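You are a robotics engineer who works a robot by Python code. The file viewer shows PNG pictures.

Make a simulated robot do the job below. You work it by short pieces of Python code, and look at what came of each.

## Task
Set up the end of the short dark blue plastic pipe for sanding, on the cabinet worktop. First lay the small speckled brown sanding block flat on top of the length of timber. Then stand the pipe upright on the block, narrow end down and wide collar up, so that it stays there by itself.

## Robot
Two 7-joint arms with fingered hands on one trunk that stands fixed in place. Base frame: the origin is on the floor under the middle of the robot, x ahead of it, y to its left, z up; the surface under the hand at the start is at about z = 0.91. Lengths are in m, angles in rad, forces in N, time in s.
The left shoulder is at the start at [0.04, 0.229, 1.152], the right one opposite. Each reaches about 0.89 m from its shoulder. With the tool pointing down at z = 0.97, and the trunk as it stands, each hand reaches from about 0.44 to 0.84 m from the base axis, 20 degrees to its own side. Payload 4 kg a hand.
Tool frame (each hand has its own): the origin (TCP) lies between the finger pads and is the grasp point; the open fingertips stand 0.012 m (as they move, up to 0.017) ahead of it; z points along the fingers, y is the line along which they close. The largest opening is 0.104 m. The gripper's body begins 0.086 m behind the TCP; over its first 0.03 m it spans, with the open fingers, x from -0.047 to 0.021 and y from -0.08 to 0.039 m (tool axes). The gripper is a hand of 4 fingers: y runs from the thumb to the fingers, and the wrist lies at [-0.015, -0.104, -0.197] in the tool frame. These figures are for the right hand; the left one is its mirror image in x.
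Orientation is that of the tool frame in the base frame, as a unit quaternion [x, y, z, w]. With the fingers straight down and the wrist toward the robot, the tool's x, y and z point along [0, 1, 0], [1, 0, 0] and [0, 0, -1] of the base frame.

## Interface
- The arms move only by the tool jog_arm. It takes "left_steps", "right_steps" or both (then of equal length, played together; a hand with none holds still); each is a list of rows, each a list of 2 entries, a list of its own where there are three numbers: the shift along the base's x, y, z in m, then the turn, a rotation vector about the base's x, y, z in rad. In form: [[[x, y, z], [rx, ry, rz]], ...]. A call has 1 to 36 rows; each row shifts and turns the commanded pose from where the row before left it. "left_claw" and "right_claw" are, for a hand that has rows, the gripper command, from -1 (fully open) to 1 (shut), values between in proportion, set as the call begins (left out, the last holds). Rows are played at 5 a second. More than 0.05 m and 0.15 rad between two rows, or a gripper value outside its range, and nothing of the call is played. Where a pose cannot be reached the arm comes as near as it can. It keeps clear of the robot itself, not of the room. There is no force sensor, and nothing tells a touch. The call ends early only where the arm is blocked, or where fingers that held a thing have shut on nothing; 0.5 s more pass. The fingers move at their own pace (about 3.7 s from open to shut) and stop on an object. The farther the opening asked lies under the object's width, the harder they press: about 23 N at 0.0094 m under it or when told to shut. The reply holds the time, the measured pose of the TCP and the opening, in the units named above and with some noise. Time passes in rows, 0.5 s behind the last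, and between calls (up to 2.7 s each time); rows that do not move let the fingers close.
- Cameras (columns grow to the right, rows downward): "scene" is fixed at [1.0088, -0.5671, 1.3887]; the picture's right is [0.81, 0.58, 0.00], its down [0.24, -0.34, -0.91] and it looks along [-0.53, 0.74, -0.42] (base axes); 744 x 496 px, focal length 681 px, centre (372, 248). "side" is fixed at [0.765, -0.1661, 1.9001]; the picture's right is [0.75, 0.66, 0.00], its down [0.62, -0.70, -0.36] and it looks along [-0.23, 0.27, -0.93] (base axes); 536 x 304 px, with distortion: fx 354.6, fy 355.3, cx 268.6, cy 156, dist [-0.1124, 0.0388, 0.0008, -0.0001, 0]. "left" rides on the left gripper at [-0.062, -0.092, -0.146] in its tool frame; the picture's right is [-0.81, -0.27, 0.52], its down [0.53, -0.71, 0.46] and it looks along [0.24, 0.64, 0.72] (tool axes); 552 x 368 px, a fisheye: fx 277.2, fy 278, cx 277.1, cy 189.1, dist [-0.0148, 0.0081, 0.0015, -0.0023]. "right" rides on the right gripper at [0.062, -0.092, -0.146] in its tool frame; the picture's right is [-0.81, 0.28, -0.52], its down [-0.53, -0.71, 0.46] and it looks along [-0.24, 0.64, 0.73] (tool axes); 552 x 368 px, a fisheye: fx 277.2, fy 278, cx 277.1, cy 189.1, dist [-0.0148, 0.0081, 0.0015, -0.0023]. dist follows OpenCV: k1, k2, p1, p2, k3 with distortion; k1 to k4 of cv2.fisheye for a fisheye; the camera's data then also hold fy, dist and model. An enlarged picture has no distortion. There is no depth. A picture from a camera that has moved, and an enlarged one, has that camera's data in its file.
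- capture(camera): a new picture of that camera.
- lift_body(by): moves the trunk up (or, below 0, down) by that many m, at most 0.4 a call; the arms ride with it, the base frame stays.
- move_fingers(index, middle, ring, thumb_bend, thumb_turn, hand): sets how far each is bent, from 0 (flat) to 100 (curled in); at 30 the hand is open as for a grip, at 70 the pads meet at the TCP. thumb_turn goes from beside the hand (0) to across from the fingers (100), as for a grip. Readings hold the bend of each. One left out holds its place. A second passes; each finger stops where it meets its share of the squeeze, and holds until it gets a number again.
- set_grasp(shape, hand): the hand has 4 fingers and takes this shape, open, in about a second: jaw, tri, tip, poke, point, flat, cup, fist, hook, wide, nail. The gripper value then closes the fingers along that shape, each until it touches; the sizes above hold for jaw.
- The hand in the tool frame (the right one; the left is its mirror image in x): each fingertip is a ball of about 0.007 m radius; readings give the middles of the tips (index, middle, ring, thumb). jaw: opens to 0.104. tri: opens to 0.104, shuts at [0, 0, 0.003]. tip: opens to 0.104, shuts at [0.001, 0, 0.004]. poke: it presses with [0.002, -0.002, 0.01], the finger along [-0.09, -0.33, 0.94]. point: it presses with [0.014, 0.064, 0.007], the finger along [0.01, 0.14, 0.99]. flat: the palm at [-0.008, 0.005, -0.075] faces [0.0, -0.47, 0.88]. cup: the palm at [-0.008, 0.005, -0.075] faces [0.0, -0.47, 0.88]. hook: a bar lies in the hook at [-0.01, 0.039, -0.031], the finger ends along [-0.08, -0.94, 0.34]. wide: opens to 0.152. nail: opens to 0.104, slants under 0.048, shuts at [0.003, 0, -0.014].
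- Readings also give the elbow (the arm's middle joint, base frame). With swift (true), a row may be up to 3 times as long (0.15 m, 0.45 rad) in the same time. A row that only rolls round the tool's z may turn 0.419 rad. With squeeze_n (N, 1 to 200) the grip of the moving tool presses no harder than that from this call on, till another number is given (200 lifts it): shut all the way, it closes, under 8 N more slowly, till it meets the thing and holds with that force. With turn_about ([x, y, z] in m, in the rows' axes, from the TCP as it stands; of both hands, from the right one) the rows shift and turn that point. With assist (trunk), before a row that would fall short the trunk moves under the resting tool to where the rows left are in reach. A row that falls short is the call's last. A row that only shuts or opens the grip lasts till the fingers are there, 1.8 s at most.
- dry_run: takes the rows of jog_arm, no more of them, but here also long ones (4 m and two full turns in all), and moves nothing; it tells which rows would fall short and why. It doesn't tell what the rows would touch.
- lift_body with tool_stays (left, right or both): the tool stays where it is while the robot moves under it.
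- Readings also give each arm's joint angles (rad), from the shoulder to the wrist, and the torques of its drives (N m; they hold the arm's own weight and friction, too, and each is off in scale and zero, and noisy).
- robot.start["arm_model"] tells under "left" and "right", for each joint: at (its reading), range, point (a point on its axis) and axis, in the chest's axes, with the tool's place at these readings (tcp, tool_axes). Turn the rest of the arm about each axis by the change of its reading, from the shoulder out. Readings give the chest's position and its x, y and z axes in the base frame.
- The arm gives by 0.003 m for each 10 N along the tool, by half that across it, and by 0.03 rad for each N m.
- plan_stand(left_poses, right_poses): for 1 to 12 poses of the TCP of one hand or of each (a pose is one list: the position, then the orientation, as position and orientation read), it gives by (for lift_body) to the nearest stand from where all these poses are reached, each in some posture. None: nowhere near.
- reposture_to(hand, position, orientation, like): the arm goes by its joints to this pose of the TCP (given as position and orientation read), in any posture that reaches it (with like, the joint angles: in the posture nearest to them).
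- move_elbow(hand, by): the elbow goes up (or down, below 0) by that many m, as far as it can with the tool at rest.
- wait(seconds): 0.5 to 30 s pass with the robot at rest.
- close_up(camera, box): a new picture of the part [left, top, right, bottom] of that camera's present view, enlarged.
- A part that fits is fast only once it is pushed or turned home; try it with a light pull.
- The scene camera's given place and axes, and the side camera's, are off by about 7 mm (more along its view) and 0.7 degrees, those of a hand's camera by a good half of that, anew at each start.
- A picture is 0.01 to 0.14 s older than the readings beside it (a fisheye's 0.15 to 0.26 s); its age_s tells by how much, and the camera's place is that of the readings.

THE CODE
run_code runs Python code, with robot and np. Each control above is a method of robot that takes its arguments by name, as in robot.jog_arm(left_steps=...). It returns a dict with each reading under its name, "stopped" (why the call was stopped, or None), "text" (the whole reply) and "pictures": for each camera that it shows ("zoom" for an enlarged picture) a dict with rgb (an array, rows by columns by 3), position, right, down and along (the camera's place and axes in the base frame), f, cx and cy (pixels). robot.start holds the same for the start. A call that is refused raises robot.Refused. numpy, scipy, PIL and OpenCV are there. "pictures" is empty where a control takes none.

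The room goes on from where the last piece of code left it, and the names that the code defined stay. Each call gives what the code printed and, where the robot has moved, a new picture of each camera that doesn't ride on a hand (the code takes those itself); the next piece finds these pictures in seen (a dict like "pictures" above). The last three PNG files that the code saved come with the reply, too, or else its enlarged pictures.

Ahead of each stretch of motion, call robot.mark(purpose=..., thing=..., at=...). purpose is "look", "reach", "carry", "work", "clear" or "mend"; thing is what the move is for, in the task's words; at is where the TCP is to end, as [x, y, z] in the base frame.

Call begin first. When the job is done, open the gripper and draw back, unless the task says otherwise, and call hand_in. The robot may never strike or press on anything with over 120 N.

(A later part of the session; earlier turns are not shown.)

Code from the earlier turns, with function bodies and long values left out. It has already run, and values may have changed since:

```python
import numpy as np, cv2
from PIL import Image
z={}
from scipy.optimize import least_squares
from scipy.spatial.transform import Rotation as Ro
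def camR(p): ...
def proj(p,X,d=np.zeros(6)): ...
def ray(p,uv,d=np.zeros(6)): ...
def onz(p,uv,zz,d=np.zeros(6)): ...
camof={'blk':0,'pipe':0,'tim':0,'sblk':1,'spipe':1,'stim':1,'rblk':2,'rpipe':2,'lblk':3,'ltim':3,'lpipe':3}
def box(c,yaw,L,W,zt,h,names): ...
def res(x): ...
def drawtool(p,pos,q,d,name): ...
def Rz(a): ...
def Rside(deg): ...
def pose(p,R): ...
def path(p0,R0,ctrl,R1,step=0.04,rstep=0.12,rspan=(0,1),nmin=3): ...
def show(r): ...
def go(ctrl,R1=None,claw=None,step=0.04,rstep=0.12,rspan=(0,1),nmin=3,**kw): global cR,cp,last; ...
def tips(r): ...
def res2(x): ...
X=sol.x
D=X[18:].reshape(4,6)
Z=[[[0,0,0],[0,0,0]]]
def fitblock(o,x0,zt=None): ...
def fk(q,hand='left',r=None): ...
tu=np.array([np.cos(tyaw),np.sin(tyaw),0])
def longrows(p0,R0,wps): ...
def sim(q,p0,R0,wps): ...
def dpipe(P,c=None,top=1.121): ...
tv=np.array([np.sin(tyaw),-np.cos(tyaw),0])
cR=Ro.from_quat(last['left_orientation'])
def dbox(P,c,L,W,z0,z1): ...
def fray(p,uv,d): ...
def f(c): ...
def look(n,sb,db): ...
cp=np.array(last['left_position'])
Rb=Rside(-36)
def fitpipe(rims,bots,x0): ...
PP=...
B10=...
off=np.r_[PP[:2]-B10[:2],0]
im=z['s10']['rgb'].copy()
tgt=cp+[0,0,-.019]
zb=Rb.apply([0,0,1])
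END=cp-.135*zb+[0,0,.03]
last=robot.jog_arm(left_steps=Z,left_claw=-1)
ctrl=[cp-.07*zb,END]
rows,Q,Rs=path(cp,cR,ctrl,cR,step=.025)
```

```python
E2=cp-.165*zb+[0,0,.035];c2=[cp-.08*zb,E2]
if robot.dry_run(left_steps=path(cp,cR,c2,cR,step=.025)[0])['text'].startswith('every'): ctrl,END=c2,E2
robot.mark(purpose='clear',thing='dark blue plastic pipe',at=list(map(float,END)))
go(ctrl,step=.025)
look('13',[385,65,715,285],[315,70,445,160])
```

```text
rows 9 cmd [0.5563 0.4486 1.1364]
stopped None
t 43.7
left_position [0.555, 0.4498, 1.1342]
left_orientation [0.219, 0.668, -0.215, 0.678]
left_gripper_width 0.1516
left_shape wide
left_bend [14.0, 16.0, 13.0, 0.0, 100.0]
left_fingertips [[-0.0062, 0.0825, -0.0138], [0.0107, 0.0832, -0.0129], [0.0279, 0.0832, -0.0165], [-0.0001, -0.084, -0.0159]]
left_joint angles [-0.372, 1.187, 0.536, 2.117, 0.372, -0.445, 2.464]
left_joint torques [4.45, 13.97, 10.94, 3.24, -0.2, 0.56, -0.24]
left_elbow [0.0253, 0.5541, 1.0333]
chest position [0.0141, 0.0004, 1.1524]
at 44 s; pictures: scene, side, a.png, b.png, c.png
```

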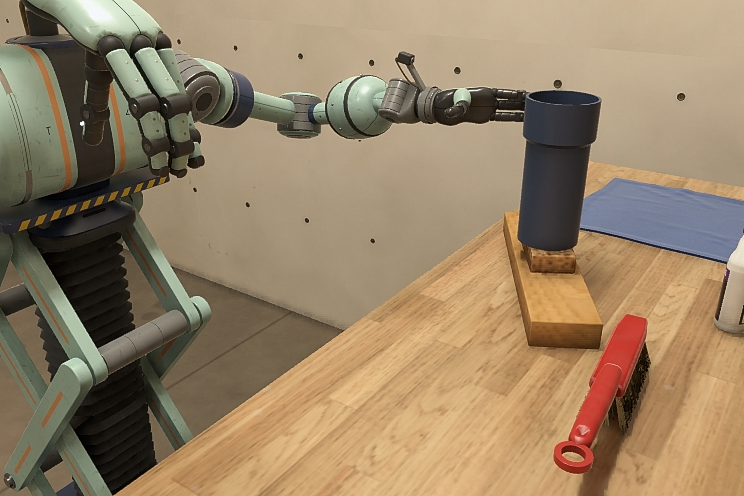

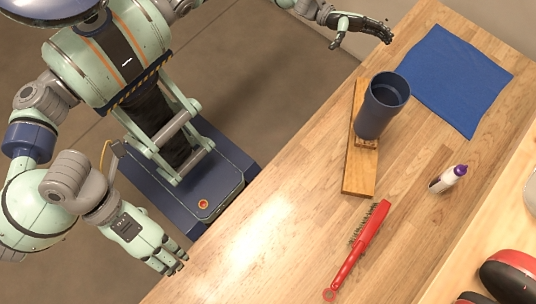

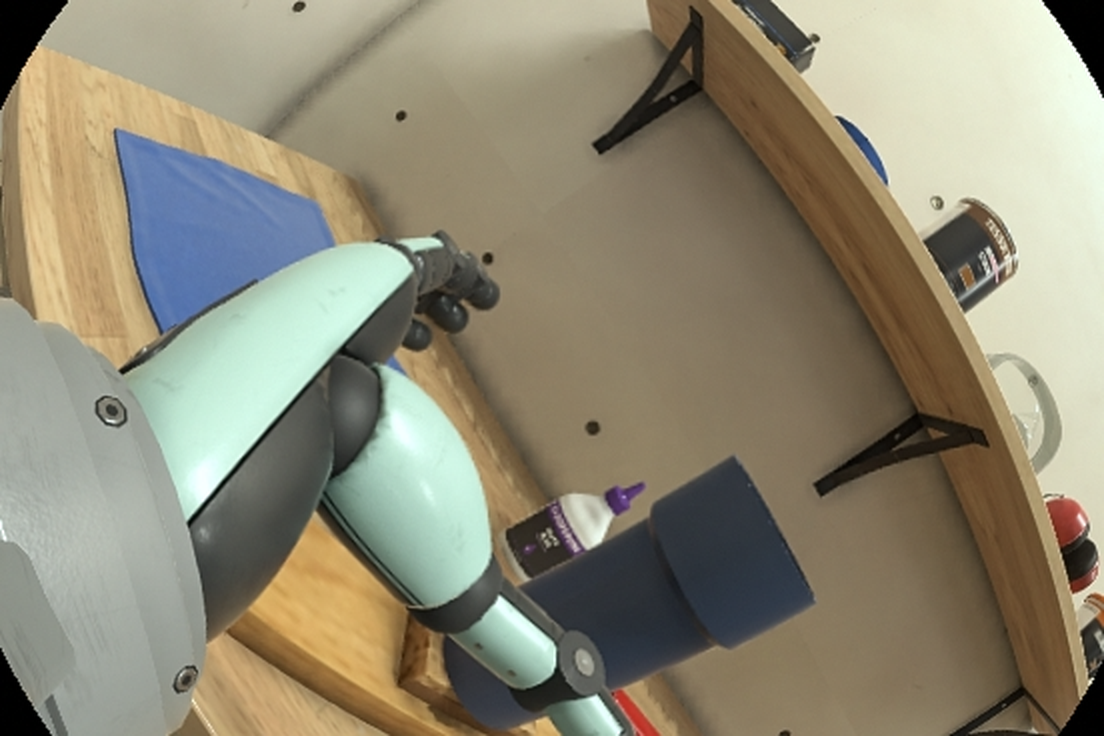

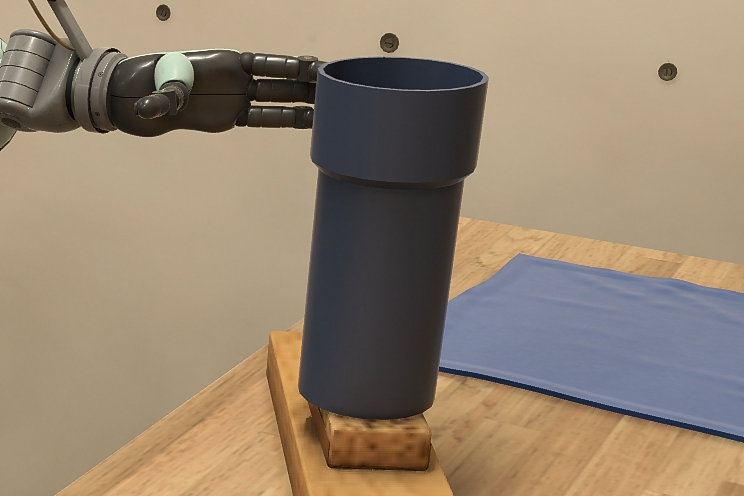

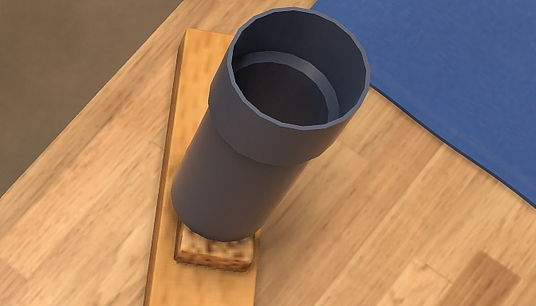

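Request:
hand_in()

```text
Handed in.
```

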